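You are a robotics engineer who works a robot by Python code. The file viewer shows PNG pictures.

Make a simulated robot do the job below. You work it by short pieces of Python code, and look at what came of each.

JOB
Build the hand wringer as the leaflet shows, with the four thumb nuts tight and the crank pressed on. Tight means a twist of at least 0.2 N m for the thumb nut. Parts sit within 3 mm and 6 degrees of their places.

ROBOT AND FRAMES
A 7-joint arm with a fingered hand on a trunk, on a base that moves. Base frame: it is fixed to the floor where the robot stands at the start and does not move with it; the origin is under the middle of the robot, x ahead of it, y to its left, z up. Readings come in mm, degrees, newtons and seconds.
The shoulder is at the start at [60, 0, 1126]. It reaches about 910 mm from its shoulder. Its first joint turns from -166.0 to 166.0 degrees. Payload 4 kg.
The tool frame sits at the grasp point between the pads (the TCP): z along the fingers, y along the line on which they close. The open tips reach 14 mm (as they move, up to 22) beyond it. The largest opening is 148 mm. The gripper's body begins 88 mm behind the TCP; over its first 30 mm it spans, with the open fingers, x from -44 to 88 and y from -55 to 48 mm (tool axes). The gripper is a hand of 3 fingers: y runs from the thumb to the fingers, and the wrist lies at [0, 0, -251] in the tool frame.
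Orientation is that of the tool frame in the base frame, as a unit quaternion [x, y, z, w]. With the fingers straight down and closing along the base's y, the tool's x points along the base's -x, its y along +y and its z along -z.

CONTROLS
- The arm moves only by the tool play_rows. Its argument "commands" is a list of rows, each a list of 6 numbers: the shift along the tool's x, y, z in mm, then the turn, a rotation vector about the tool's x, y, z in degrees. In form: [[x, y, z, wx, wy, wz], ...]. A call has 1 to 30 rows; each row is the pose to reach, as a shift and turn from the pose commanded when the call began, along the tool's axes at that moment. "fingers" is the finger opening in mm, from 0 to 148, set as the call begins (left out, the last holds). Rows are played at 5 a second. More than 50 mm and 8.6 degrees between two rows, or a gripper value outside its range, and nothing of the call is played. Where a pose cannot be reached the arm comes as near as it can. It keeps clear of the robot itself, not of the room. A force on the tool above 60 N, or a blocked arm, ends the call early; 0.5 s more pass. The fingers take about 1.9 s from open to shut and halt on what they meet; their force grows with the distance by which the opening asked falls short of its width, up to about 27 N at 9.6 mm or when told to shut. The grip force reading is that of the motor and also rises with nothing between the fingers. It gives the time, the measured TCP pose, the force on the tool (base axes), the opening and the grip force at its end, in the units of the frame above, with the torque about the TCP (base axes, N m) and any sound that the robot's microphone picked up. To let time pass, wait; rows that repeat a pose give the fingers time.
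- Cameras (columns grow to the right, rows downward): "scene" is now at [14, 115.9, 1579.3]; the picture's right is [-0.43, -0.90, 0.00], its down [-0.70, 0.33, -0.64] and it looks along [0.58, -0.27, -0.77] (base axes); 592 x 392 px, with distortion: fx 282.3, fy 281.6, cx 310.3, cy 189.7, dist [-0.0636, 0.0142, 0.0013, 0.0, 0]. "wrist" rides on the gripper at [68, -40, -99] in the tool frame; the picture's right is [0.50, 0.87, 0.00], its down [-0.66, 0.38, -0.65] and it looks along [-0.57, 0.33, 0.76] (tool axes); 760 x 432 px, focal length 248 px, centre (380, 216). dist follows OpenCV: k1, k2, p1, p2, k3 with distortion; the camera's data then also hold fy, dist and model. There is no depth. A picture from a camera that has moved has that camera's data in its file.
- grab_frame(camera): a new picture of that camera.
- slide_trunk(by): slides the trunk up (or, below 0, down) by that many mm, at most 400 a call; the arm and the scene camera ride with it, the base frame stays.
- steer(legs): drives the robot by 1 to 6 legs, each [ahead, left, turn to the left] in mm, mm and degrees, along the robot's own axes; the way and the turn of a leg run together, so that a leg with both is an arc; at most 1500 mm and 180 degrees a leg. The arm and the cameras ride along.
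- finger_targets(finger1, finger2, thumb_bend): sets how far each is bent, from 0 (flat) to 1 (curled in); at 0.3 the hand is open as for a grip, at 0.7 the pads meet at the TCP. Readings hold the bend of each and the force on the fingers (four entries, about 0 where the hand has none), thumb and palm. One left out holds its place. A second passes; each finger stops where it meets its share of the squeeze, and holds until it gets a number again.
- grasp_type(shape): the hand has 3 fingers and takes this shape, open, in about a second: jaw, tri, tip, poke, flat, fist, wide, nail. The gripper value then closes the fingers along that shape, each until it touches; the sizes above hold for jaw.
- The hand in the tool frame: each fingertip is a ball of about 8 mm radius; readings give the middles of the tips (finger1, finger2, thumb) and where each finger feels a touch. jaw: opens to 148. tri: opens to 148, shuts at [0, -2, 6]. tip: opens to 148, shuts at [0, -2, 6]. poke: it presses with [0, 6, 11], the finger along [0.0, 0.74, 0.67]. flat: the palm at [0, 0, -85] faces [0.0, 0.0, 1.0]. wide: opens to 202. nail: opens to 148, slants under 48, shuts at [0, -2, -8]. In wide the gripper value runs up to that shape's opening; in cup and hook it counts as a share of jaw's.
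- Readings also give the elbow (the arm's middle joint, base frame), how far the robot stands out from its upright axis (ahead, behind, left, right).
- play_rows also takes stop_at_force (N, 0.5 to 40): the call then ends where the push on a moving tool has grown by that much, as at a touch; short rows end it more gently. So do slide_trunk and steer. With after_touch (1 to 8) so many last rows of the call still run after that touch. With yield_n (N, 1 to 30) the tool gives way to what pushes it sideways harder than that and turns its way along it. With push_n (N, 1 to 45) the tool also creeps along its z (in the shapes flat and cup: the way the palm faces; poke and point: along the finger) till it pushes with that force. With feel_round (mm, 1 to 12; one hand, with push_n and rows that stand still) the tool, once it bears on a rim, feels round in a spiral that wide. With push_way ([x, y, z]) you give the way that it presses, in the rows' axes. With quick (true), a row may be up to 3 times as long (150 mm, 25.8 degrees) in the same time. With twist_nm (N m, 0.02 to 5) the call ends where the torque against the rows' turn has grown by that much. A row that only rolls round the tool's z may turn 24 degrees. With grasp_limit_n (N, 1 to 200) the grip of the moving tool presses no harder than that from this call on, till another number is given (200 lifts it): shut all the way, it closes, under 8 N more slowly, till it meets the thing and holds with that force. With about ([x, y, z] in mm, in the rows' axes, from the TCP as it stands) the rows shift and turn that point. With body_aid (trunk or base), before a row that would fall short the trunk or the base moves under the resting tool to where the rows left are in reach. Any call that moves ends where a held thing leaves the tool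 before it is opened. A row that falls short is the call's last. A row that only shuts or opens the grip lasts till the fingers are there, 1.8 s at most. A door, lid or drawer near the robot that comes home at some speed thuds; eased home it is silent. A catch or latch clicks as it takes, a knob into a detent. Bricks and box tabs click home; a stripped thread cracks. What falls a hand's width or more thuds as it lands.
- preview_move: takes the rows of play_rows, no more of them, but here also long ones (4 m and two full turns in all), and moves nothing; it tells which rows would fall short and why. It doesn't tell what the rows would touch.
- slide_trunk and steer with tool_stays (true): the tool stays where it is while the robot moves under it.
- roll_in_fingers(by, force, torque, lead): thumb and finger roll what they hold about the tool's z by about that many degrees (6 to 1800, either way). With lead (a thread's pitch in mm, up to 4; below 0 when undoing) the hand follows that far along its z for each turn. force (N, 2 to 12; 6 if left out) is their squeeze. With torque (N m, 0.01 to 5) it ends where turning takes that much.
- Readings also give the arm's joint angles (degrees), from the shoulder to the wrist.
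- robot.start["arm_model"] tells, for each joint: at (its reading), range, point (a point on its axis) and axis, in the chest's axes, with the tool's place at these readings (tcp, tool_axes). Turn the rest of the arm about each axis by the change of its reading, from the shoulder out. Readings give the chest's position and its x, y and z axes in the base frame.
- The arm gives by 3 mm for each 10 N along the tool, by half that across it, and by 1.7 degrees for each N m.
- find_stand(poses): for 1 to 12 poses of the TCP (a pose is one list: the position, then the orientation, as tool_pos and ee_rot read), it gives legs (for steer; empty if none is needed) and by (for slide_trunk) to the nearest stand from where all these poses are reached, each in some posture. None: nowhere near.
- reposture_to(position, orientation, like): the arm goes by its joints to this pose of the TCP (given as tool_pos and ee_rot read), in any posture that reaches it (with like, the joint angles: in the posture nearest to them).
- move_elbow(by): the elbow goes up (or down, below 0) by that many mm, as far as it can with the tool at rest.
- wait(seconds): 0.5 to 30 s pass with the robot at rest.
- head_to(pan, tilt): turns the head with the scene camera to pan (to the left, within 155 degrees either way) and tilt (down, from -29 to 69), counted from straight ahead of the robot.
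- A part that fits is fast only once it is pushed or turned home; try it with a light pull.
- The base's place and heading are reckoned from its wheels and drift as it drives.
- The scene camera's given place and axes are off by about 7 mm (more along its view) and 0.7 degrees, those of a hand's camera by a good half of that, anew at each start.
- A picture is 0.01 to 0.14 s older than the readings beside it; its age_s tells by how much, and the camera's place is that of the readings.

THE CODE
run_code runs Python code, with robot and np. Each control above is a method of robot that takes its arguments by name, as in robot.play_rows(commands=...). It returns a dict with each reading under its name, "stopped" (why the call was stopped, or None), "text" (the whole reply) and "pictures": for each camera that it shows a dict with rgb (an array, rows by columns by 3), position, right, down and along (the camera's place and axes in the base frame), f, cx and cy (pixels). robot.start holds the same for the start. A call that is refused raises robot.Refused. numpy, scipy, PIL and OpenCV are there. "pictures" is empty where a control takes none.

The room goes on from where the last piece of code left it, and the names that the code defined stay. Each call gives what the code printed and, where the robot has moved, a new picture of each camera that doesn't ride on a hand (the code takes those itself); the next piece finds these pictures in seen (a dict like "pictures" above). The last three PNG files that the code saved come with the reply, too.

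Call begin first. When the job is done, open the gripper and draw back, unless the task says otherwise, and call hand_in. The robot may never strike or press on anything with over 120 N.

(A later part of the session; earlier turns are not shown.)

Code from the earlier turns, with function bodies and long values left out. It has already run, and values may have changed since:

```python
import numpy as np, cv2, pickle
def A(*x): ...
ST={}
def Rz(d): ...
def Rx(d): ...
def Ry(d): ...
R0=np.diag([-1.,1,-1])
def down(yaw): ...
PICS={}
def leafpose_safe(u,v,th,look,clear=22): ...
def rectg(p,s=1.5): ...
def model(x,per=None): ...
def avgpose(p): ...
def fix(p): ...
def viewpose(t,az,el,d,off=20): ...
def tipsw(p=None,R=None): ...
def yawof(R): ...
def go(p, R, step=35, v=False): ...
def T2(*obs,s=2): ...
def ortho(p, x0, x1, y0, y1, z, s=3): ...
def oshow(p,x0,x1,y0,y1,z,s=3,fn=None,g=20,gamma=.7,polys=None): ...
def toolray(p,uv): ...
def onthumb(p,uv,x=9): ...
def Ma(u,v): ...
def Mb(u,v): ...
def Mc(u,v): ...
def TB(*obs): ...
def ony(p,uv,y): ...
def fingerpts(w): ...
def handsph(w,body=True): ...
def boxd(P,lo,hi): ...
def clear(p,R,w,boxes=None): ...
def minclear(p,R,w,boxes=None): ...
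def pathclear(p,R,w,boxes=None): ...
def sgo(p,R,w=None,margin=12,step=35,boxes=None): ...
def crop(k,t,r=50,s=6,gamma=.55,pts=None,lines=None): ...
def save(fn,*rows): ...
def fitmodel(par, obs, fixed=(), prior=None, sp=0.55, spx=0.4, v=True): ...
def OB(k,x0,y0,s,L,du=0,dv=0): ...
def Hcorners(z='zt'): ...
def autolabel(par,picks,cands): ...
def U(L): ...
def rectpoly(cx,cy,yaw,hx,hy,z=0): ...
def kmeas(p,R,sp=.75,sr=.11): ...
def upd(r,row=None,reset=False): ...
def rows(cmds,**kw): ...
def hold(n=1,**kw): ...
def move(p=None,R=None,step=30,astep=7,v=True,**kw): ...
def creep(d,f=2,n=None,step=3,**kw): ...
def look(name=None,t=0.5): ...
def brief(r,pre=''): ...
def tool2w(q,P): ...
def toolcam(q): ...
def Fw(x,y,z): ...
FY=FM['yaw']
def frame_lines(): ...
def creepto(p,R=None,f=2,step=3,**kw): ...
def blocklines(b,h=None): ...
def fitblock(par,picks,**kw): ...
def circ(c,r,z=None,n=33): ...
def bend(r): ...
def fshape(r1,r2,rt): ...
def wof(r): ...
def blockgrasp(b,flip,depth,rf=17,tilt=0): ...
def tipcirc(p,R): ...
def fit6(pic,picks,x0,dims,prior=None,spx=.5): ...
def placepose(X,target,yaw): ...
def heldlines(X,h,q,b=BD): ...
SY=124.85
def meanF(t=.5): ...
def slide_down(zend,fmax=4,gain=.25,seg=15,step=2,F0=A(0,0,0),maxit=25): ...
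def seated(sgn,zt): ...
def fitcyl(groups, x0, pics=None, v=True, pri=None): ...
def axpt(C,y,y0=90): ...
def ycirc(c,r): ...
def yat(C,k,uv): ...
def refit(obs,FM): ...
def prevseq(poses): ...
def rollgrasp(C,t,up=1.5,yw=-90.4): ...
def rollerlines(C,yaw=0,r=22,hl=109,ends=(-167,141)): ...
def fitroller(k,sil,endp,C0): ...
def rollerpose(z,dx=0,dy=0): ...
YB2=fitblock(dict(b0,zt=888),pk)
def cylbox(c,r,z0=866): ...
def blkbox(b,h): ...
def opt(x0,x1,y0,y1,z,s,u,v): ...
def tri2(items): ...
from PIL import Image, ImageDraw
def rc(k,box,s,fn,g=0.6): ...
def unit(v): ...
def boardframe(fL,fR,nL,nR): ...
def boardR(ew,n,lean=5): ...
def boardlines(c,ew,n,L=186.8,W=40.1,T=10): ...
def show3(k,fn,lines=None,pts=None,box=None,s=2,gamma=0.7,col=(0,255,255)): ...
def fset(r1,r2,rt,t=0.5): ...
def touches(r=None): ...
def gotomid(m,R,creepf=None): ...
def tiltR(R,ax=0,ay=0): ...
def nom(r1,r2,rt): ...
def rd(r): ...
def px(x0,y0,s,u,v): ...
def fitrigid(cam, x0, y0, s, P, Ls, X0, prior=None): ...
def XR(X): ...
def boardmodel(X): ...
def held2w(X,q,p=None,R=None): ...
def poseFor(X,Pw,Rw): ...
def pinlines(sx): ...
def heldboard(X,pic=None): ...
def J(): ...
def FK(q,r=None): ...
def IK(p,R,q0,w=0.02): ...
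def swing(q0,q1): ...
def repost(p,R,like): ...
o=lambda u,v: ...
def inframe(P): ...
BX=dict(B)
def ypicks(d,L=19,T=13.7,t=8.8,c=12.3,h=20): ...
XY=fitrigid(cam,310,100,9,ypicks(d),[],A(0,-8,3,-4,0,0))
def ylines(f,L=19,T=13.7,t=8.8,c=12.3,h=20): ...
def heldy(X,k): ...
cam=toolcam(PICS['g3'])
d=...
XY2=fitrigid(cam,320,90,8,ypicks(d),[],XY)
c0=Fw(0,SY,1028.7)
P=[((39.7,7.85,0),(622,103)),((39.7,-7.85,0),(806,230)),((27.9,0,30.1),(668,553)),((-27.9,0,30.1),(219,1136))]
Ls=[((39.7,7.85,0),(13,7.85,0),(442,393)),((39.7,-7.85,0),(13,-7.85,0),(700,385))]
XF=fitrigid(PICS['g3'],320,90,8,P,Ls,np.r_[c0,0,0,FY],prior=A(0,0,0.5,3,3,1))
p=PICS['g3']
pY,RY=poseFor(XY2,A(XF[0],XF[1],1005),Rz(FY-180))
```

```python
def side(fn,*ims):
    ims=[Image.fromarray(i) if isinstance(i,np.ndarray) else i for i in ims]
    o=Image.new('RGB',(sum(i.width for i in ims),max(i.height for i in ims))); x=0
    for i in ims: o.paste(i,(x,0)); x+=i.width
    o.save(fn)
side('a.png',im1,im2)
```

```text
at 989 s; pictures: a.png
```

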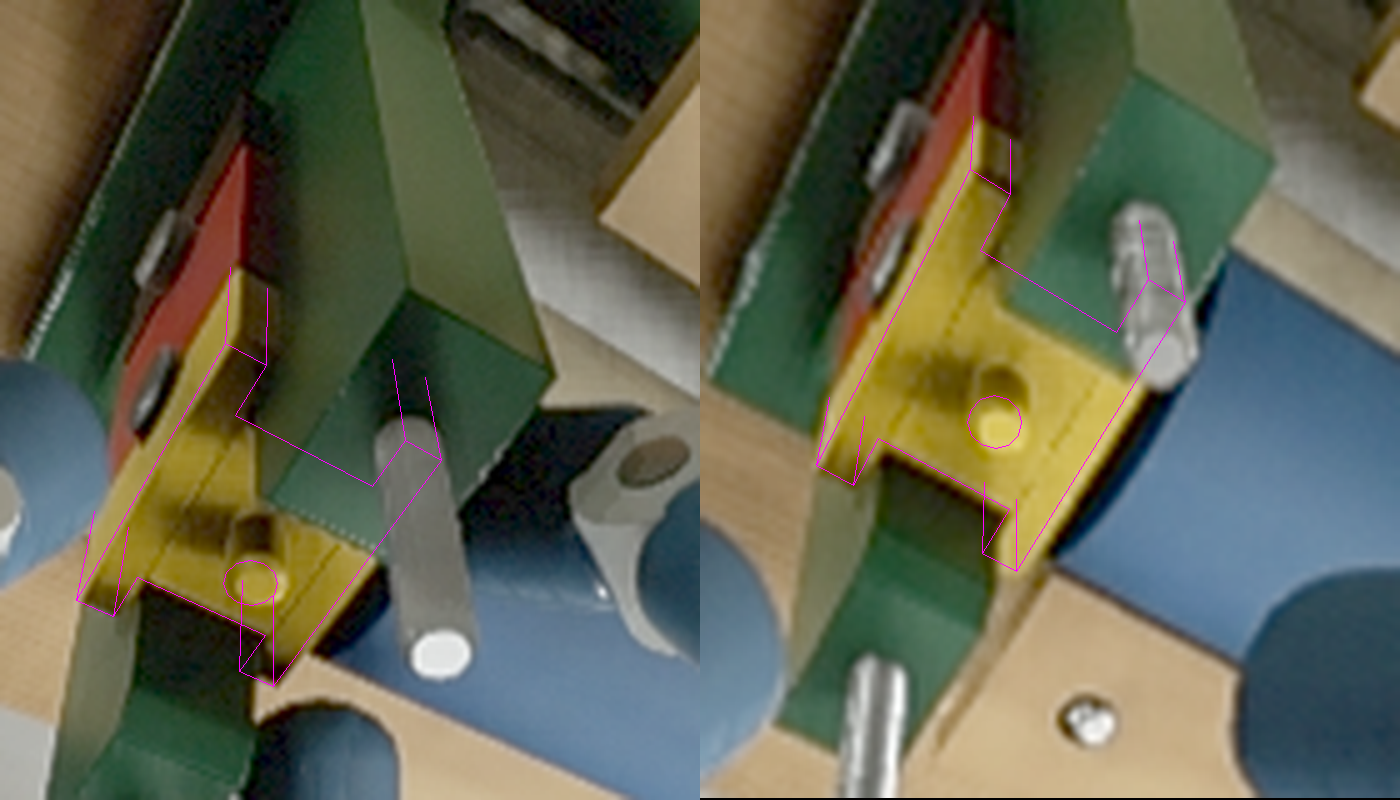

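```python
def ygrasp(b,yaw,depth,tx=0,ty=0):
    # block frame: y toward fingers; hand leaned by tx about its x (fingers higher if tx>0), ty about its y
    Rb=Rz(yaw); R=Rb@Rx(tx)@Ry(ty)@R0
    mid=A(b['cx'],b['cy'],b['zt']+1-depth)
    return mid-R@A(0,-12.6,6),R
for tx,ty in [(8,0),(10,0),(10,-5),(10,5),(12,0)]:
    pg,Rg=ygrasp(YB2,-82.2,7.5,tx,ty); w=pg-251*Rg[:,2]
    bb={k:v for k,v in BX.items() if k not in('y2','table')}
    print(tx,ty,pg,'wrist',w,np.linalg.norm(w-A(197,-68,1126)),minclear(pg,Rg,60,bb),minclear(pg+A(0,0,40),Rg,60,bb))
```

```text
8 0 [ 885.89 -124.38  888.51] wrist [ 851.28 -129.12 1137.07] 657.2180044072779 (9.6, 'leaflet') (6.6, 'leaflet')
10 0 [ 885.61 -124.42  888.91] wrist [ 842.43 -130.33 1136.1 ] 648.5113978079362 (7.5, 'leaflet') (5.9, 'leaflet')
10 -5 [ 885.55 -123.9   888.89] wrist [ 839.56 -108.12 1135.14] 643.8741355133836 (18.3, 'leaflet') (16.4, 'leaflet')
10 5 [ 885.69 -124.94  888.89] wrist [ 845.64 -152.5  1135.14] 654.1828740084517 (-3.7, 'leaflet') (-5.4, 'leaflet')
12 0 [ 885.33 -124.46  889.3 ] wrist [ 833.62 -131.54 1134.82] 639.8461886389518 (6.0, 'leaflet') (5.3, 'leaflet')
at 989 s; pictures: none, as the robot has not moved
```

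```python
r=robot.grasp_type(shape='jaw'); upd(r)
sgo(A(640,-130,1100),down(-140),148,boxes=BX); J()
sgo(A(740,-70,1050),Rz(-82.2)@Rx(8)@Ry(-4)@R0,148,boxes=BX); J()
fset(24,24,37.5,1.0)
for tx in (4,5,6,7,8):
    pg,Rg=ygrasp(YB2,-82.2,7.5,tx,-4); w=pg-251*Rg[:,2]
    print(tx,round(np.linalg.norm(w-A(197,-68,1126)),1),prevseq([(pg+A(-40,15,90),Rg),(pg+A(0,0,35),Rg),(pg,Rg)])[:200],IK(pg,Rg,A(5,80,0,25,0,70,0)))
```

```text
joints [-17.  20. -32.  94.  11.  70.  33.] turn [180.0, -220.0] elbow [ 337.  -47. 1434.]
joints [-13.  31. -17.  85.   7.  57. -12.] turn [220.0, -200.0] elbow [ 397.  -34. 1397.]
tips [[20.8, 12.1, 5.8], [-20.8, 12.5, 6.3], [-0.4, -38.1, 5.7]] F [0.0, 0.0, 0.0, 0.0, 0.1, 0.1] [0.4, 0.1, -0.2]
4 671.0 would fall short: row 3, 4 (row 3: the arm is stretched; short by 11.0 mm and 0.0 degrees; no clear posture reaches the last pose from here; it does with the base 100.0 mm ahead and 0.0 to the left; i (array([  3.39,  82.79,  -0.31,  12.64,  -2.89,  79.27, -10.68]), np.float64(4.948333775122983))
5 666.6 every row is in reach (array([  3.48,  82.78,  -0.16,  12.64,  -2.84,  78.7 , -10.7 ]), np.float64(1.5782125573122783))
6 662.2 every row is in reach (array([  3.57,  78.08,   0.01,  22.25,  -2.87,  73.01, -10.47]), np.float64(8.681785854995276e-05))
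7 657.8 every row is in reach (array([  3.67,  74.81,   0.07,  28.95,  -2.8 ,  68.6 , -10.35]), np.float64(8.857496889006979e-05))
8 653.5 every row is in reach (array([  3.76,  72.55,   0.11,  33.62,  -2.67,  65.21, -10.31]), np.float64(0.0001035573507524936))
at 996 s; pictures: scene
```

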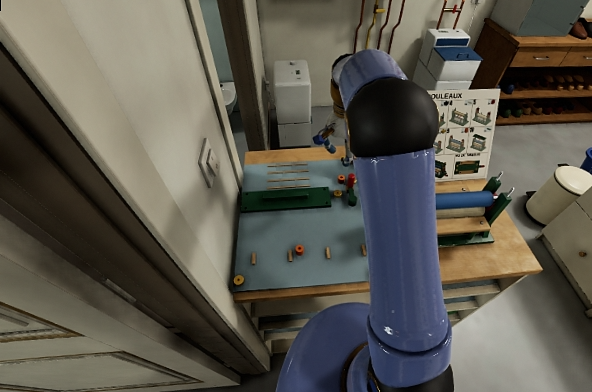

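```python
pg,Rg=ygrasp(YB2,-82.2,6,7,-4)
sgo(pg+A(-50,25,95),Rg,60,boxes=BX); look('y0')
bb={k:v for k,v in BX.items() if k not in('y2','table')}
sgo(pg+A(-3,0,38),Rg,60,boxes=bb,step=15); J(); print(ST['p']-pg,ST['mp']-pg); look('y1')
c=A(YB2['cx'],YB2['cy'],882)
side('a.png',crop('y0',c,45,7,lines=blocklines(YB2,20)),crop('y1',c,70,4.5,lines=blocklines(YB2,20)))
```

```text
joints [  0.  72. -14.  29.  11.  72. -14.] turn [190.0, -160.0] elbow [ 525.  -79. 1196.]
[-2.78  0.27 37.92] [-2.16  1.05 37.71]
y0 origin 344 111 s 7
y1 origin 295 75 s 4.5
at 1000 s; pictures: scene, a.png
```

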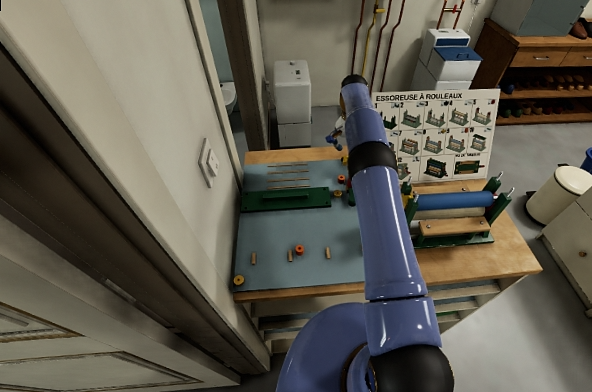

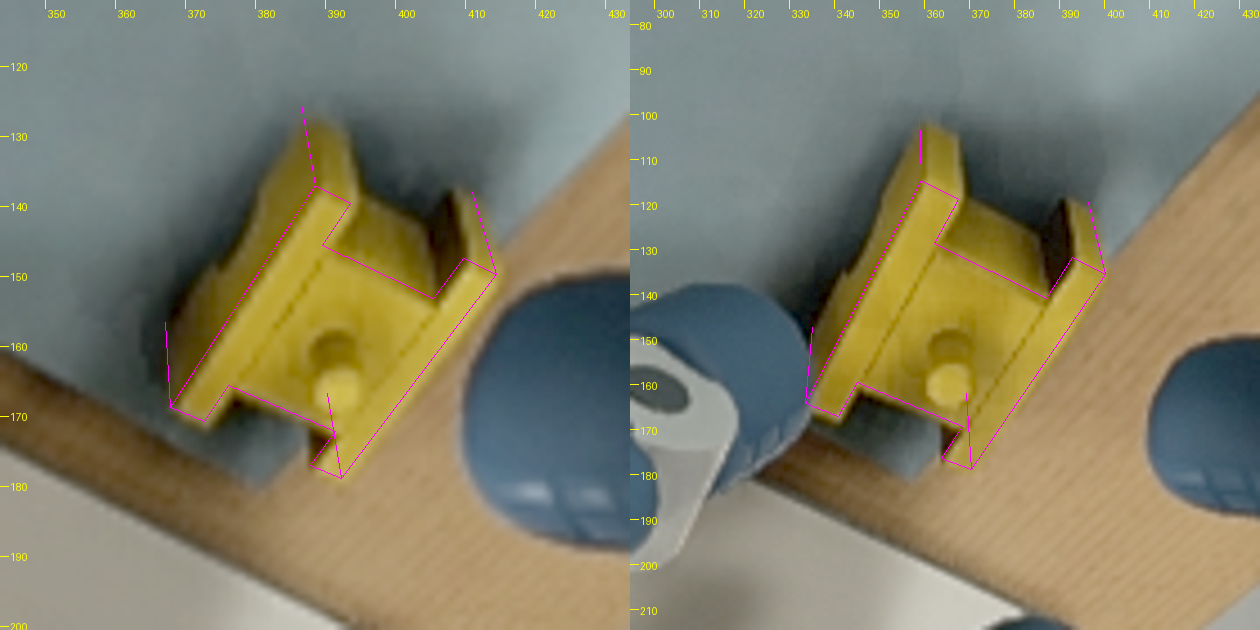

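```python
pg=pg+A(0,-0.4,0)
move(pg+A(0,0,25),Rg,step=8,v=False)
creepto(pg,Rg,2.5,2); rd(ST['r']); print(ST['p']-pg,ST['mp']-pg)
assert not ST['r']['stopped']
fset(10,10,28,0.7); touches()
move(ST['p']+A(-2,0,10),Rg,step=4,v=False); rd(ST['r'])
assert not ST['r']['stopped']
move(ST['p']+A(-25,15,60),Rg,step=12,v=False); rd(ST['r']); J()
move(A(780,-40,1020),Rg,step=20,v=False); rd(ST['r']); J()
look('g2'); show3('g2','a.png',None,None,box=(310,100,450,240),s=9,gamma=0.6)
```

```text
None [ 885.3 -125.3  889.6] [[20.8, 12.1, 5.8], [-20.8, 12.5, 6.3], [-0.4, -38.1, 5.7]] [0.1, 0.0, 0.0, 0.0, 0.1, 0.0] [0.3, -0.5, 0.3]
[]
[-0.12 -0.17 -0.03] [-0.66 -0.95 -0.19]
tips [[11.8, 11.5, 9.2], [-13.1, 10.3, 9.0], [-0.1, -27.4, 5.1]] F [6.0, 5.2, 0.0, 0.0, 11.4, 0.1] [-0.1, 0.3, 1.0]
['touch: [[11.9, 5.8, 7.8], [-13.2, 5.1, 7.9], [-0.6, -23.2, 5.8]]']
None [ 883.2 -125.1  899.3] [[11.7, 11.9, 8.7], [-13.1, 10.3, 9.0], [-0.1, -27.4, 5.1]] [6.0, 5.2, 0.1, 0.0, 11.4, 0.0] [-0.2, 0.3, -0.5]
['touch: [[11.7, 6.4, 8.3], [-13.3, 4.8, 7.9], [-0.3, -22.8, 6.0]]']
None [ 857.5 -110.7  959.2] [[11.7, 11.9, 8.7], [-13.1, 10.3, 9.0], [-0.1, -27.4, 5.1]] [6.0, 5.3, 0.0, 0.1, 11.3, 0.0] [0.2, -0.2, 0.0]
['touch: [[12.6, 6.4, 7.7], [-12.8, 4.9, 8.6], [0.2, -23.1, 6.5]]']
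joints [ -4.  60. -16.  47.  12.  66. -15.] turn [200.0, -170.0] elbow [ 508.  -60. 1260.]
None [ 780.7  -39.9 1020.3] [[11.7, 11.9, 8.7], [-13.1, 10.3, 9.0], [-0.1, -27.4, 5.1]] [6.0, 5.2, 0.1, 0.0, 11.3, 0.0] [-0.4, 0.2, 0.2]
['touch: [[11.1, 6.0, 8.4], [-13.0, 5.0, 8.1], [0.3, -22.0, 6.1]]']
joints [-15.  40. -17.  74.   8.  60.  -9.] turn [210.0, -190.0] elbow [ 436.  -18. 1358.]
at 1011 s; pictures: scene, a.png
```

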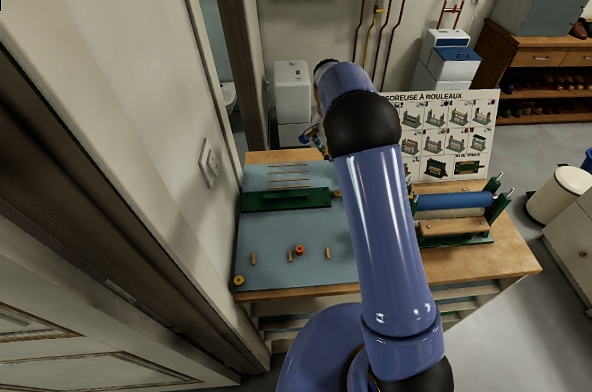

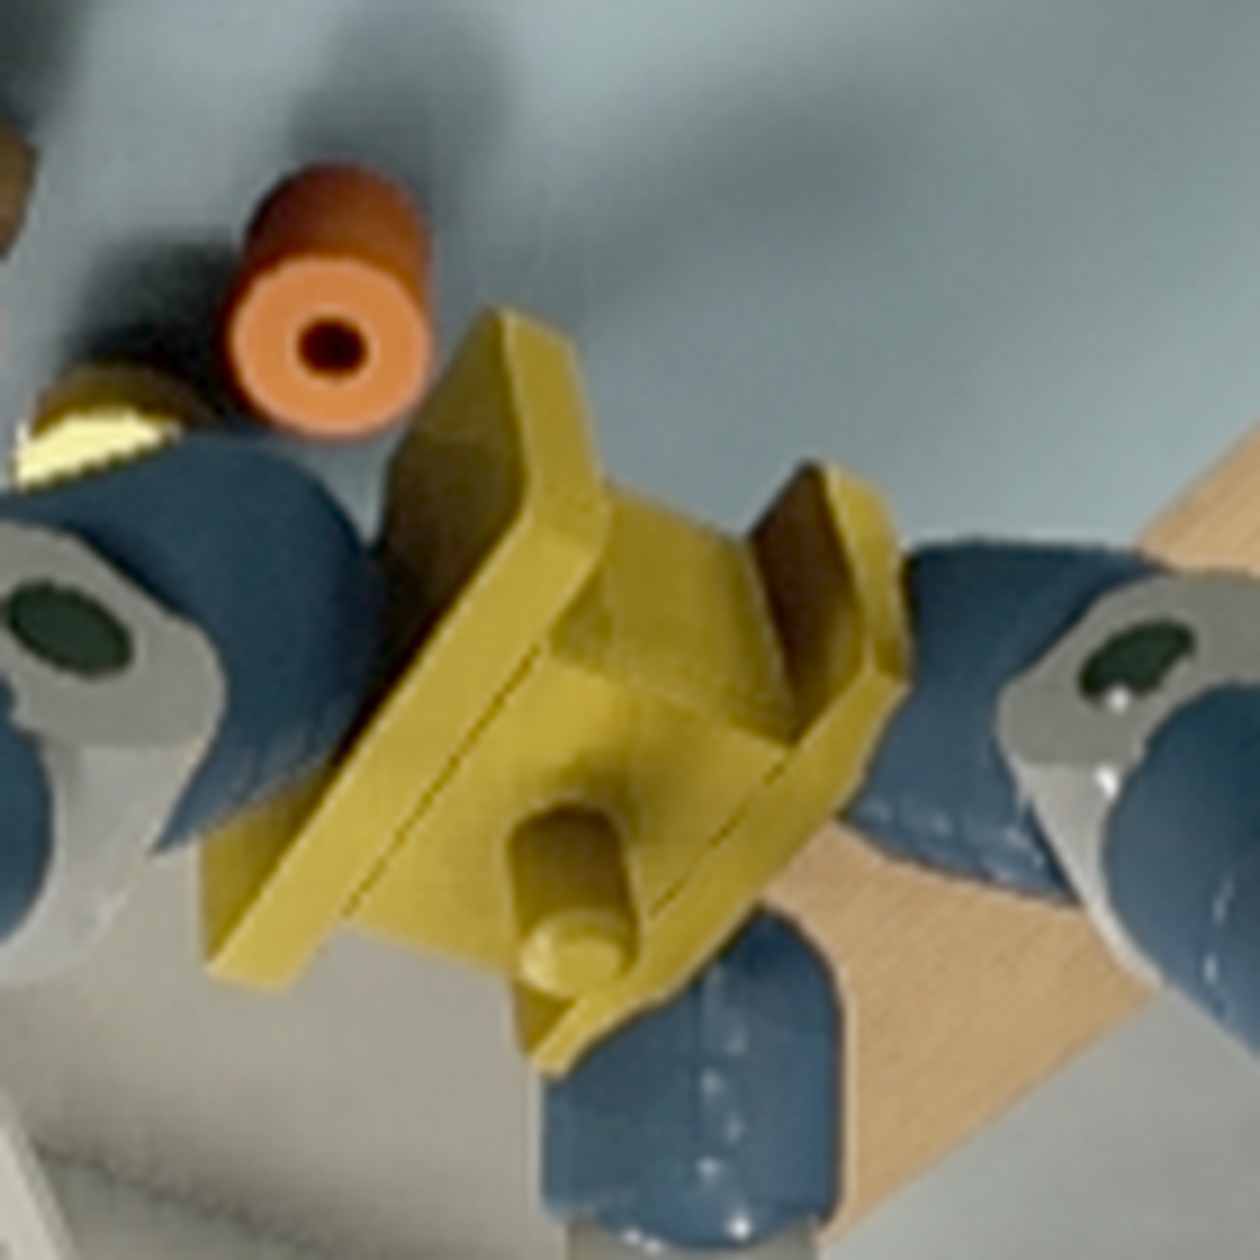

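```python
cam=toolcam(PICS['g2'])
d={'-L,-T,0':(530,510),'-L,-t,0':(598,545),'-L,t,0':(866,668),'-L,T,0':(910,688),'L,-T,0':(208,968),'L,-t,0':(290,990),'L,t,0':(533,1063),'-c,-t,0':(545,645),'-c,t,0':(790,750),'c,-t,0':(340,922),'-L,-T,-h':(500,305),'-L,-t,-h':(568,338),'-L,t,-h':(818,460),'-L,T,-h':(878,488)}
XY=fitrigid(cam,310,100,9,ypicks(d),[],A(0,-8,0,-8,3,0))
pY,RY=poseFor(XY,Fw(0,-SY,1005),Rz(FY)); print(pY,RY[:,2],yawof(RY))
print(prevseq([(A(660,-150,1110),down(-60)),(pY+A(0,60,110),RY),(pY,RY)]))
move(A(680,-100,1110),down(-60),step=30,v=False); J()
move(A(620,-330,1118),down(-30),step=30,v=False); J()
move(pY+A(0,0,112),RY,step=25,v=False); J()
move(pY+A(0,0,65),RY,step=12,v=False); print(ST['p']-pY,ST['mp']-pY)
creepto(pY+A(0,0,50),RY,3,3); print(ST['p']-pY,ST['mp']-pY); rd(ST['r'])
look('g3'); show3('g3','a.png',None,None,box=(320,90,460,250),s=8,gamma=0.5)
```

```text
X [ 1.07 -6.68 -1.7  -9.48  3.54 -1.66] 
res [-0.96  0.22  0.37  0.33 -0.1  -0.15  2.51  1.    1.04 -0.5  -0.09 -0.39 -0.42  0.02 -0.8  -0.86  0.81 -0.37 -0.38 -0.24 -0.44  0.04  0.06  0.37
 -0.94  0.1  -0.69  0.42]
sd [0.2  0.12 0.36 0.36 0.32 0.23]
[ 583.57 -468.03 1007.7 ] [ 0.06  0.16 -0.98] 0.9356574588587785
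every row is in reach
joints [ -6.  23. -13.  84.   6.  73. -38.] turn [250.0, -140.0] elbow [ 360.  -61. 1420.]
joints [ 21.  26. -16.  79.   7.  76. -97.] turn [300.0, -80.0] elbow [ 361. -140. 1414.]
joints [  46.   42.   -8.   52.   14.   92. -143.] turn [330.0, -30.0] elbow [ 366. -255. 1351.]
[-0.52  0.35 65.26] [-1.37  0.93 65.7 ]
[ 0.3   0.07 50.24] [ 1.03  0.23 50.8 ]
None [ 584.6 -467.8 1058.5] [[11.7, 11.9, 8.7], [-13.1, 10.3, 9.0], [0.2, -27.1, 4.6]] [5.9, 5.2, 0.1, 0.0, 11.1, 0.0] [1.1, 0.2, -0.2]
['touch: [[11.6, 6.2, 8.1], [-12.5, 6.1, 9.0], [-0.7, -21.0, 5.9]]']
at 1019 s; pictures: scene, a.png
```

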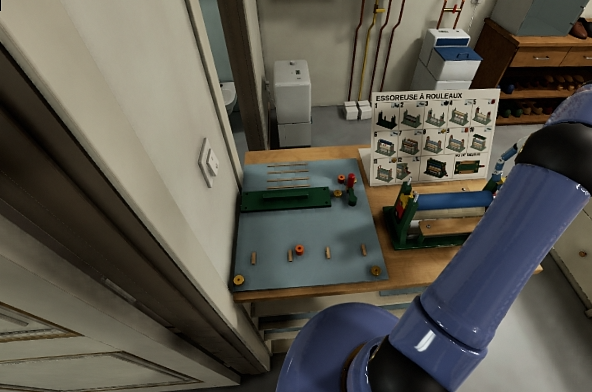

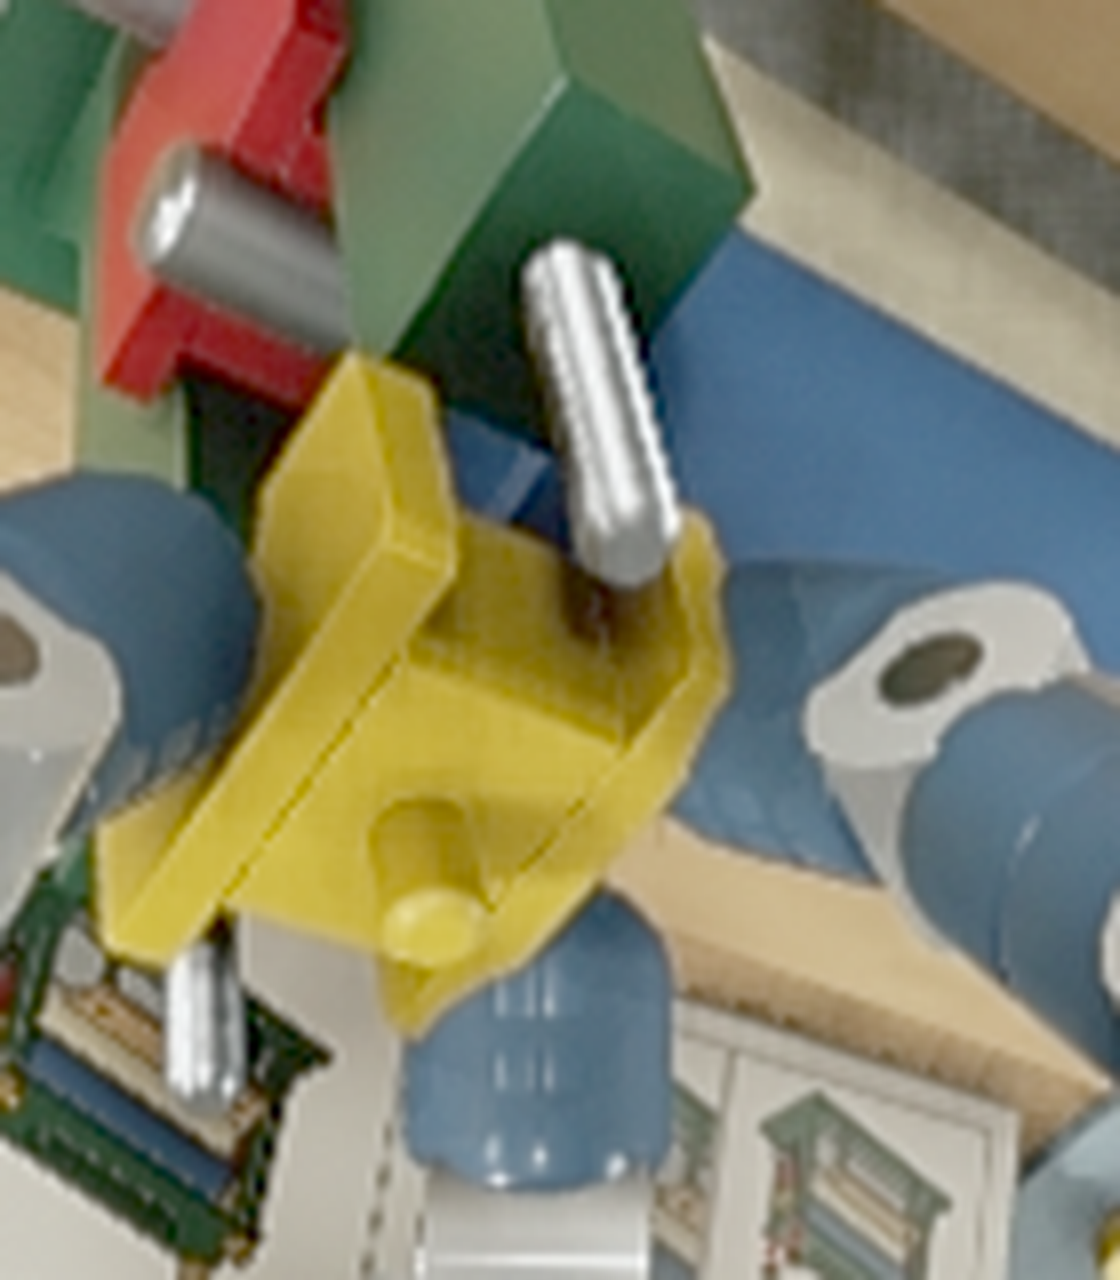

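```python
cam=toolcam(PICS['g3'])
d={'-L,-T,0':(388,542),'-L,-t,0':(449,574),'-L,t,0':(688,684),'L,-T,0':(106,948),'L,-t,0':(174,968),'L,t,0':(392,1026),'-c,-t,0':(402,658),'-c,t,0':(620,752),'c,-t,0':(220,903),'-L,-T,-h':(358,350),'-L,-t,-h':(428,385)}
XY2=fitrigid(cam,320,90,8,ypicks(d)+[((0,0,10),(432,928))],[],XY)
c0=Fw(0,-SY,1028.7)
P=[((-39.7,-7.85,0),(566,78)),((-39.7,7.85,0),(755,192)),((-27.9,0,30.1),(628,550)),((27.9,0,30.1),(207,1090))]
Ls=[((-39.7,-7.85,0),(-13,-7.85,0),(392,355)),((-39.7,7.85,0),(-13,7.85,0),(655,338))]
XF=fitrigid(PICS['g3'],320,90,8,P,Ls,np.r_[c0,0,0,FY],prior=A(0,0,0.5,3,3,1))
print('frame offset',XF-np.r_[c0,0,0,FY])
p=PICS['g3']
for X in (XY,XY2):
  for q in [(19,8.8,-20),(19,-8.8,-20),(-19,8.8,-20),(-19,-8.8,-20),(0,0,-20),(0,0,0)]:
    print(q,XR(XF).T@(held2w(X,q,p['ap'],p['aR'])-XF[:3]))
show3('g3','a.png',heldy(XY2,'g3'),None,box=(320,90,460,250),s=8,gamma=0.7,col=(255,0,255))
```

```text
X [  1.17  -6.71  -1.12 -10.16   3.74  -1.91] 
res [-0.51  0.13  0.75  0.08  0.12 -0.64  0.53 -0.69  0.03 -0.69 -0.54  0.38 -0.52 -0.54  1.02 -0.3  -0.39  0.07  0.08  0.67 -0.6   0.27 -0.01  1.22]
sd [0.25 0.13 0.42 0.45 0.39 0.26]
X [ 587.01 -475.2  1027.27    0.04    0.02   -1.08] 
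res [-0.26 -0.11  0.33  0.22  0.32  0.02  0.02  0.34 -0.32 -0.21  0.   -0.   -0.71  0.11  0.07 -0.05]
sd [0.21 0.21 0.39 0.13 0.13 0.22]
frame offset [ 2.16 -0.87 -1.43  0.04  0.02 -0.05]
(19, 8.8, -20) [17.09  9.95  8.14]
(19, -8.8, -20) [17.09 -7.65  8.14]
(-19, 8.8, -20) [-20.91   9.94   8.14]
(-19, -8.8, -20) [-20.91  -7.66   8.14]
(0, 0, -20) [-1.91  1.14  8.14]
(0, 0, 0) [-1.91  1.15 28.14]
(19, 8.8, -20) [17.12  9.51  8.55]
(19, -8.8, -20) [17.04 -8.09  8.76]
(-19, 8.8, -20) [-20.88   9.67   8.68]
(-19, -8.8, -20) [-20.96  -7.93   8.89]
(0, 0, -20) [-1.92  0.79  8.72]
(0, 0, 0) [-1.85  1.02 28.72]
at 1019 s; pictures: a.png
```

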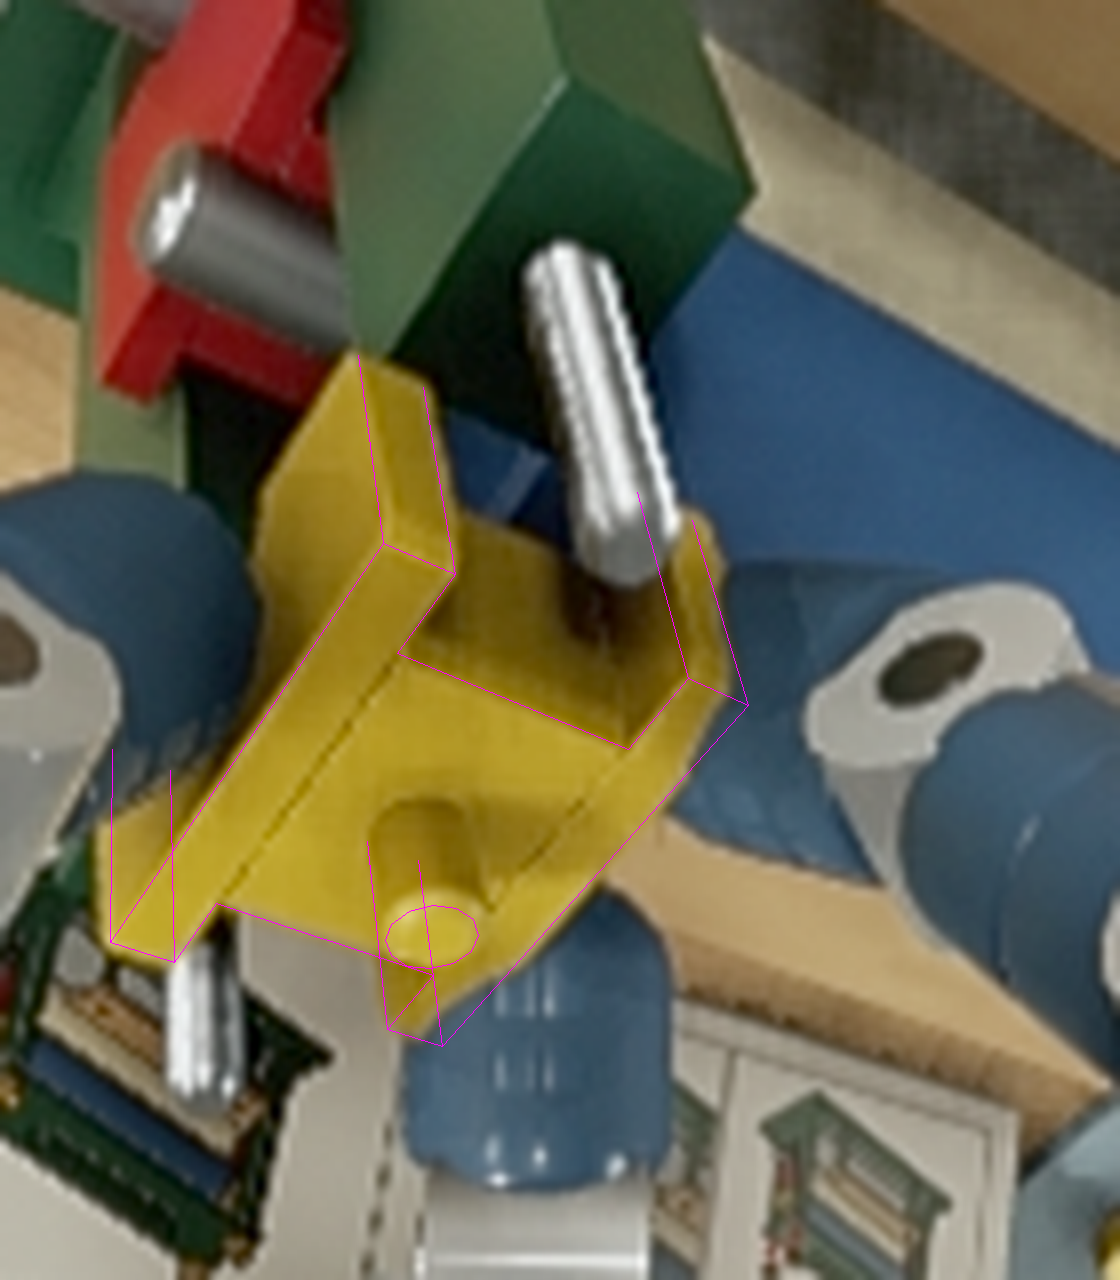

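```python
pY,RY=poseFor(XY2,Fw(0,-SY,1005)+A(1.7,-1.05,0),Rz(FY)); print(pY,RY[:,2],yawof(RY))
move(pY+A(0,0,48),RY,v=False); print(ST['p']-pY,ST['mp']-pY)
creepto(pY+A(0,0,34),RY,2.5,1.5); rd(ST['r']); print(ST['p']-pY,ST['mp']-pY)
look('g4'); show3('g4','a.png',None,None,box=(320,90,460,250),s=6,gamma=0.7)
print(tipsw())
```

```text
[ 585.18 -468.99 1007.19] [ 0.07  0.18 -0.98] 1.2357068222165233
[-0.01  0.21 47.96] [-0.08  1.19 47.81]
stopped in row 7: the force on the tool changed by as much as was asked; the commanded pose now lies on the row's line, as far along as the tool got [ 584.8 -470.5 1049.7] [[11.7, 11.9, 8.7], [-13.5, 11.1, 9.5], [-0.3, -27.0, 4.3]] [6.0, 5.5, 0.0, 0.0, 11.5, 0.0] [0.1, -0.3, 2.0]
['touch: [[11.4, 5.5, 8.1], [-13.5, 6.1, 8.2], [0.9, -21.4, 5.3]]']
[-0.38 -1.51 42.51] [-0.38 -1.51 42.51]
[[ 572.99 -456.7  1042.23]
 [ 598.21 -457.01 1042.9 ]
 [ 585.66 -495.61 1040.57]]
at 1022 s; pictures: scene, a.png
```

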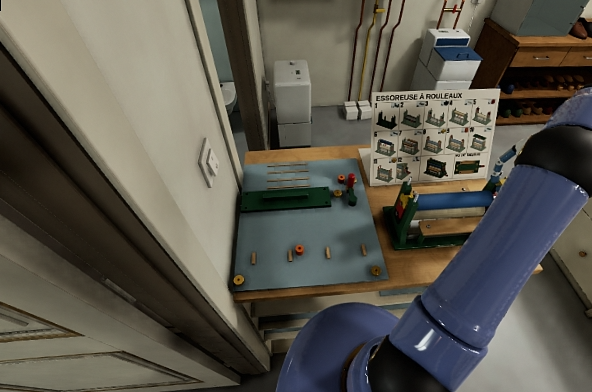

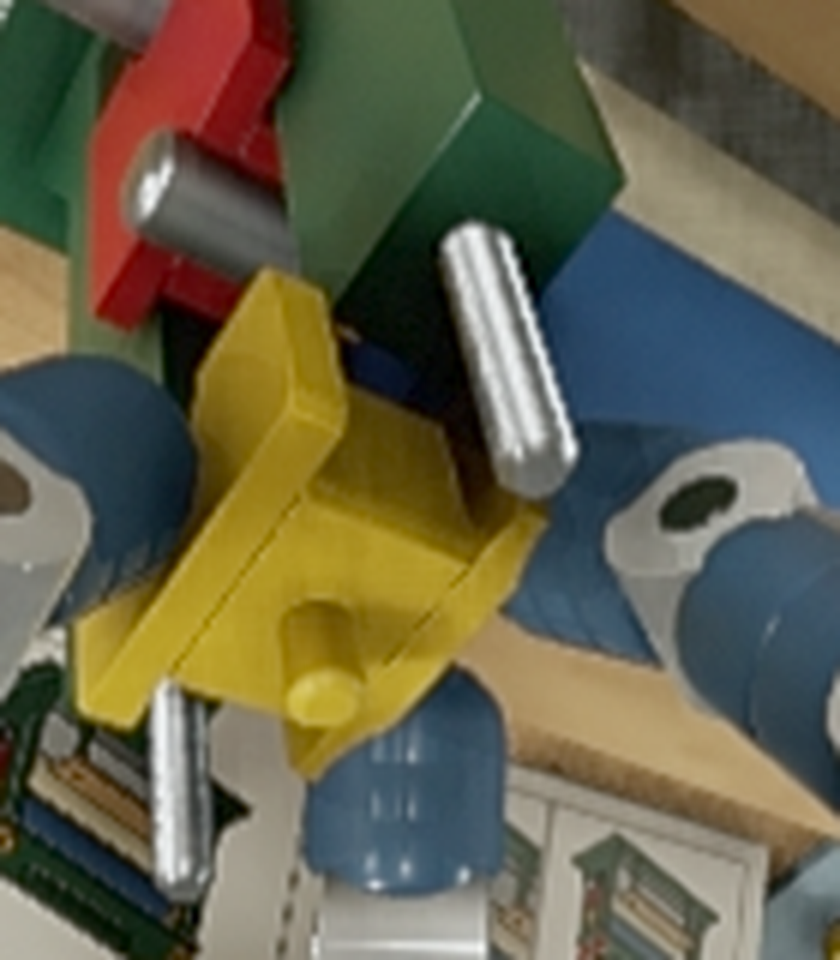

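```python
P=[((-39.7,-7.85,0),(479,93)),((-39.7,7.85,0),(625,183)),((-27.9,0,30.1),(541,468)),((27.9,0,30.1),(185,885))]
Ls=[((-39.7,-7.85,0),(-13,-7.85,0),(338,305)),((-39.7,7.85,0),(-13,7.85,0),(540,300))]
XF2=fitrigid(PICS['g4'],320,90,6,P,Ls,np.r_[c0,0,0,FY],prior=A(0,0,0.5,3,3,1))
print('frame offset',XF2-np.r_[c0,0,0,FY])
cam=toolcam(PICS['g4'])
d={'-L,-T,0':(291,403),'-L,-t,0':(338,428),'-L,t,0':(516,513),'L,-T,0':(80,710),'L,-t,0':(131,726),'L,t,0':(294,768),'-c,-t,0':(303,493),'-c,t,0':(467,566),'c,-t,0':(170,675),'-L,-T,-h':(270,265),'-L,-t,-h':(322,290)}
XY3=fitrigid(cam,320,90,6,ypicks(d)+[((0,0,9),(324,698))],[],XY2)
p=PICS['g4']
for X in (XY2,XY3):
  for q in [(19,8.8,-20),(19,-8.8,-20),(-19,8.8,-20),(-19,-8.8,-20),(0,0,-20),(0,0,0)]:
    print(q,XR(XF2).T@(held2w(X,q,p['ap'],p['aR'])-XF2[:3]))
print(p['ap'],ST['p'])
```

```text
X [ 584.91 -475.27 1027.96    0.02   -0.11   -1.09] 
res [ 0.14 -0.16  0.54 -0.03 -0.28  0.71  0.24 -0.15 -0.33 -0.41  0.   -0.   -0.37  0.06 -0.32 -0.06]
sd [0.19 0.21 0.35 0.13 0.12 0.21]
frame offset [ 0.06 -0.94 -0.74  0.02 -0.11 -0.06]
X [ 1.03 -6.64 -0.88 -9.73  3.82 -1.82] 
res [-0.41  0.69  0.67  0.52  0.38 -0.49  0.61 -0.51  0.11 -0.64 -0.31  0.82 -0.64 -0.43  0.93 -0.47 -1.06  0.49  0.19  0.27 -0.39  0.12 -0.13 -0.42]
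sd [0.25 0.13 0.42 0.46 0.39 0.26]
(19, 8.8, -20) [19.81  7.97 -0.82]
(19, -8.8, -20) [19.9  -9.63 -0.78]
(-19, 8.8, -20) [-18.19   7.78  -0.59]
(-19, -8.8, -20) [-18.1   -9.82  -0.55]
(0, 0, -20) [ 0.85 -0.92 -0.69]
(0, 0, 0) [ 0.97 -0.88 19.31]
(19, 8.8, -20) [19.62  8.17 -0.55]
(19, -8.8, -20) [19.74 -9.43 -0.64]
(-19, 8.8, -20) [-18.38   7.91  -0.27]
(-19, -8.8, -20) [-18.26  -9.69  -0.36]
(0, 0, -20) [ 0.68 -0.76 -0.45]
(0, 0, 0) [ 0.83 -0.86 19.55]
[ 584.44 -469.78 1049.46] [ 584.44 -469.78 1049.46]
at 1022 s; pictures: none, as the robot has not moved
```

```python
def wrows(ds,**kw):
    R=ST['R']; return rows([list(map(float,R.T@A(*d)))+[0,0,0] for d in ds],**kw)
wrows([(0,0,2.5),(-0.7,1.0,2.5),(-0.7,1.0,2.5)]); print(ST['p']-pY,ST['mp']-pY)
wrows([(0,0,-1.5*i) for i in range(1,9)],stop_at_force=2.5); rd(ST['r']); print(ST['p']-pY,ST['mp']-pY)
look('g4'); show3('g4','a.png',None,None,box=(320,90,460,250),s=6,gamma=0.7)
```

```text
[-0.85  0.13 44.53] [ 0.22 -0.01 44.11]
stopped in row 5: the force on the tool changed by as much as was asked; the commanded pose now lies on the row's line, as far along as the tool got [ 584.8 -469.5 1050.5] [[11.7, 11.9, 8.7], [-13.5, 11.1, 9.5], [-0.3, -27.0, 4.3]] [6.0, 5.5, 0.0, 0.0, 11.4, 0.1] [0.8, 0.0, 1.1]
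['touch: [[12.3, 5.9, 8.5], [-14.3, 6.2, 7.6], [-0.3, -22.3, 4.9]]']
[-0.38 -0.51 43.31] [-0.38 -0.51 43.31]
at 1025 s; pictures: scene, a.png
```

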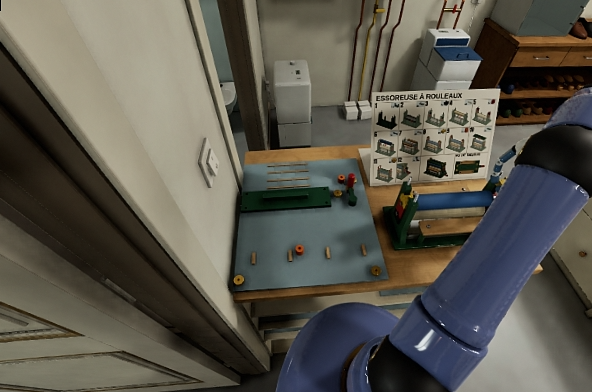

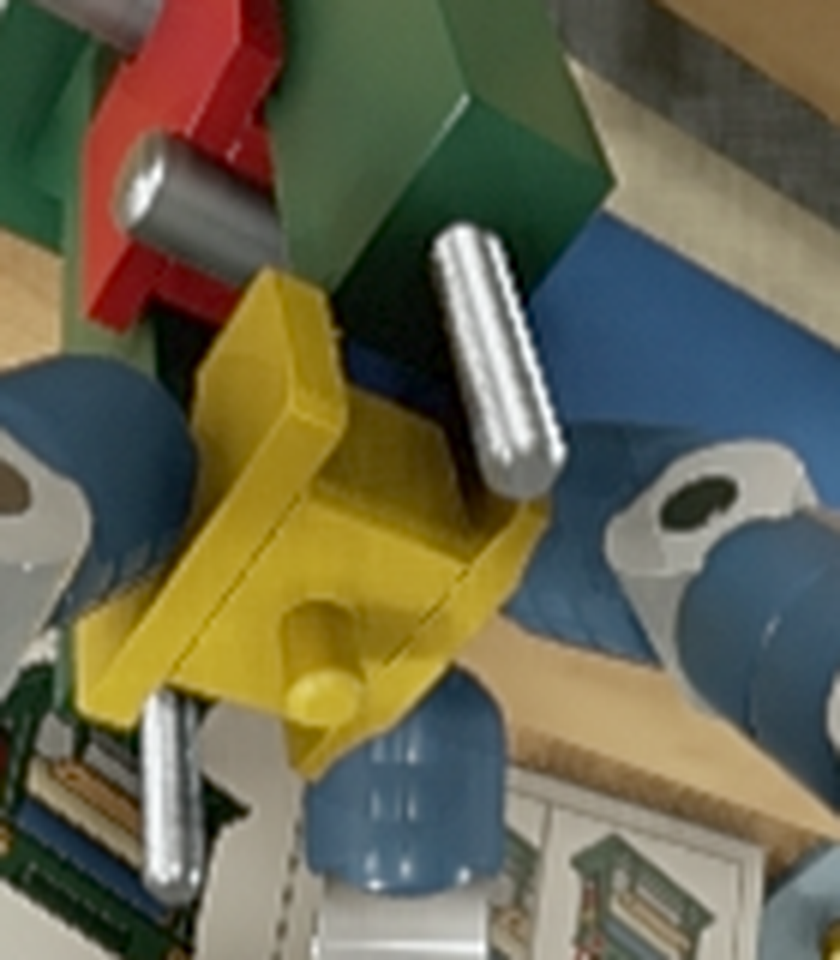

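```python
wrows([(0,0,2.0),(0,0.9,2.0),(0,0.9,2.0)]); print(ST['p']-pY,ST['mp']-pY)
wrows([(0,0,-1.5*i) for i in range(1,9)],stop_at_force=2.5); rd(ST['r']); print(ST['p']-pY,ST['mp']-pY)
look('g4'); show3('g4','a.png',None,None,box=(320,90,460,250),s=6,gamma=0.7)
```

```text
[-0.48  1.43 45.18] [ 0.32  2.29 45.91]
None [ 586.1 -468.5 1039.7] [[11.7, 11.9, 8.7], [-13.5, 11.1, 9.5], [-0.3, -27.0, 4.3]] [5.8, 5.5, 0.1, 0.0, 11.3, 0.0] [0.4, 0.8, -1.1]
['touch: [[11.7, 6.2, 7.9], [-12.4, 5.5, 8.0], [-0.2, -21.8, 5.1]]']
[-0.08  1.16 32.99] [ 0.92  0.49 32.51]
at 1028 s; pictures: scene, a.png
```

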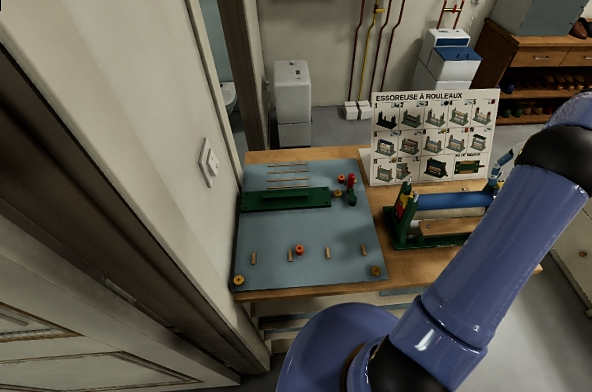

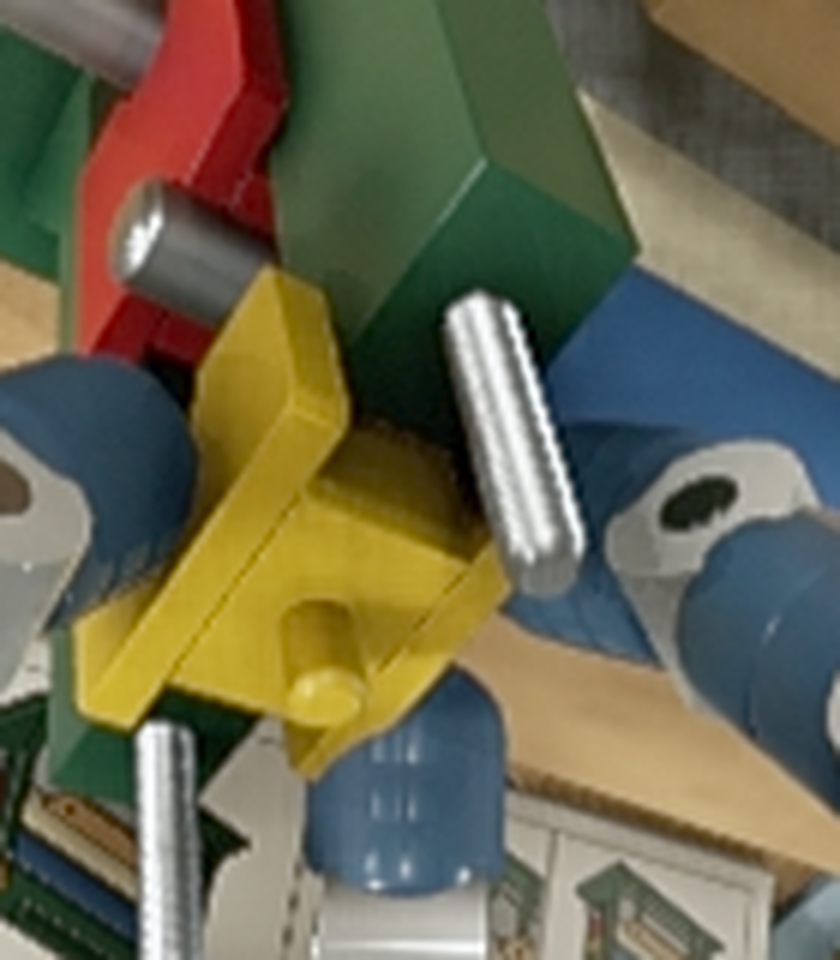

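```python
dz=ST['p'][2]-1021.5; n=int(dz/1.5)
wrows([(0,0,-dz*i/n) for i in range(1,n+1)],stop_at_force=2.5); rd(ST['r']); print(ST['p']-pY)
if ST['p'][2]<1030:
    fset(23,23,34); touches()
    look('g4')
    creep([0,-3,75],4,step=5); rd(ST['r'])
    look('g5')
    im1=show3('g4',None,sl(1005,-1),None,box=(320,70,460,230),s=5,gamma=0.6,col=(255,0,255)); im2=show3('g5',None,sl(1005,-1),None,box=(310,60,410,174),s=7,gamma=0.6,col=(255,0,255))
    side('a.png',im1,im2)
```

```text
stopped in row 7: the force on the tool changed by as much as was asked; the commanded pose now lies on the row's line, as far along as the tool got [ 584.2 -466.9 1031.4] [[11.7, 11.9, 8.7], [-13.5, 11.1, 9.5], [-0.3, -27.0, 4.3]] [6.0, 5.1, 0.1, 0.0, 11.3, 0.0] [2.3, -0.5, -0.2]
['touch: [[11.2, 6.3, 7.9], [-13.6, 6.0, 7.2], [-0.2, -21.3, 5.0]]']
[-0.98  2.09 24.21]
at 1030 s; pictures: scene
```

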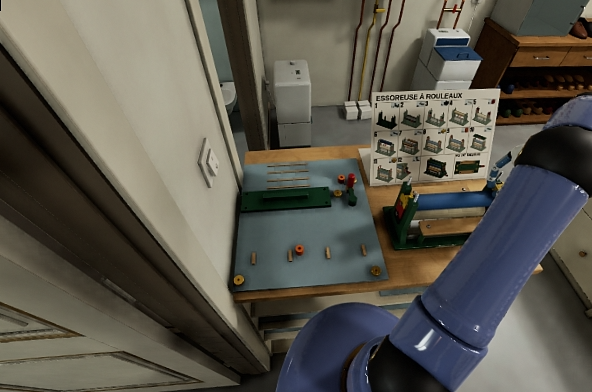

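```python
wrows([(0.9,-0.3,0)]*2); rd(ST['r'])
dz=ST['p'][2]-1021.5; n=int(dz/1.5)
wrows([(0,0,-dz*i/n) for i in range(1,n+1)],stop_at_force=3); rd(ST['r']); print(ST['p']-pY)
if ST['p'][2]<1030:
    fset(23,23,34); touches()
    look('g4')
    creep([0,-3,75],4,step=5); rd(ST['r'])
    look('g5')
    im1=show3('g4',None,sl(1005,-1),None,box=(320,70,460,230),s=5,gamma=0.6,col=(255,0,255)); im2=show3('g5',None,sl(1005,-1),None,box=(310,60,410,174),s=7,gamma=0.6,col=(255,0,255))
    side('a.png',im1,im2)
```

```text
None [ 584.5 -467.1 1031.6] [[11.7, 11.9, 8.7], [-13.5, 11.1, 9.5], [-0.3, -27.0, 4.3]] [6.1, 5.2, 0.1, 0.0, 11.1, 0.0] [0.7, -0.1, 0.1]
['touch: [[12.9, 6.5, 7.7], [-12.8, 6.0, 7.9], [0.2, -21.5, 4.1]]']
None [ 585.6 -469.1 1021.7] [[11.7, 11.9, 8.7], [-13.5, 11.1, 9.5], [-0.3, -27.0, 4.3]] [6.0, 5.1, 0.0, 0.1, 11.2, 0.0] [0.6, 0.1, -0.8]
['touch: [[11.7, 6.4, 8.7], [-12.9, 6.3, 7.9], [-0.7, -22.0, 4.8]]']
[-0.1   1.14 14.38]
tips [[21.0, 12.8, 5.5], [-21.0, 11.6, 6.6], [0.4, -34.6, 5.6]] F [0.1, 0.1, 0.1, 0.1, 0.0, 0.0] [-0.6, -0.1, -0.2]
[]
None [ 584.8 -470.6 1095.9] [[21.0, 12.8, 5.5], [-21.0, 11.6, 6.6], [0.4, -34.6, 5.6]] [0.0, 0.0, 0.0, 0.0, 0.0, 0.0] [0.5, 1.4, 1.3]
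[]
at 1038 s; pictures: scene, a.png
```

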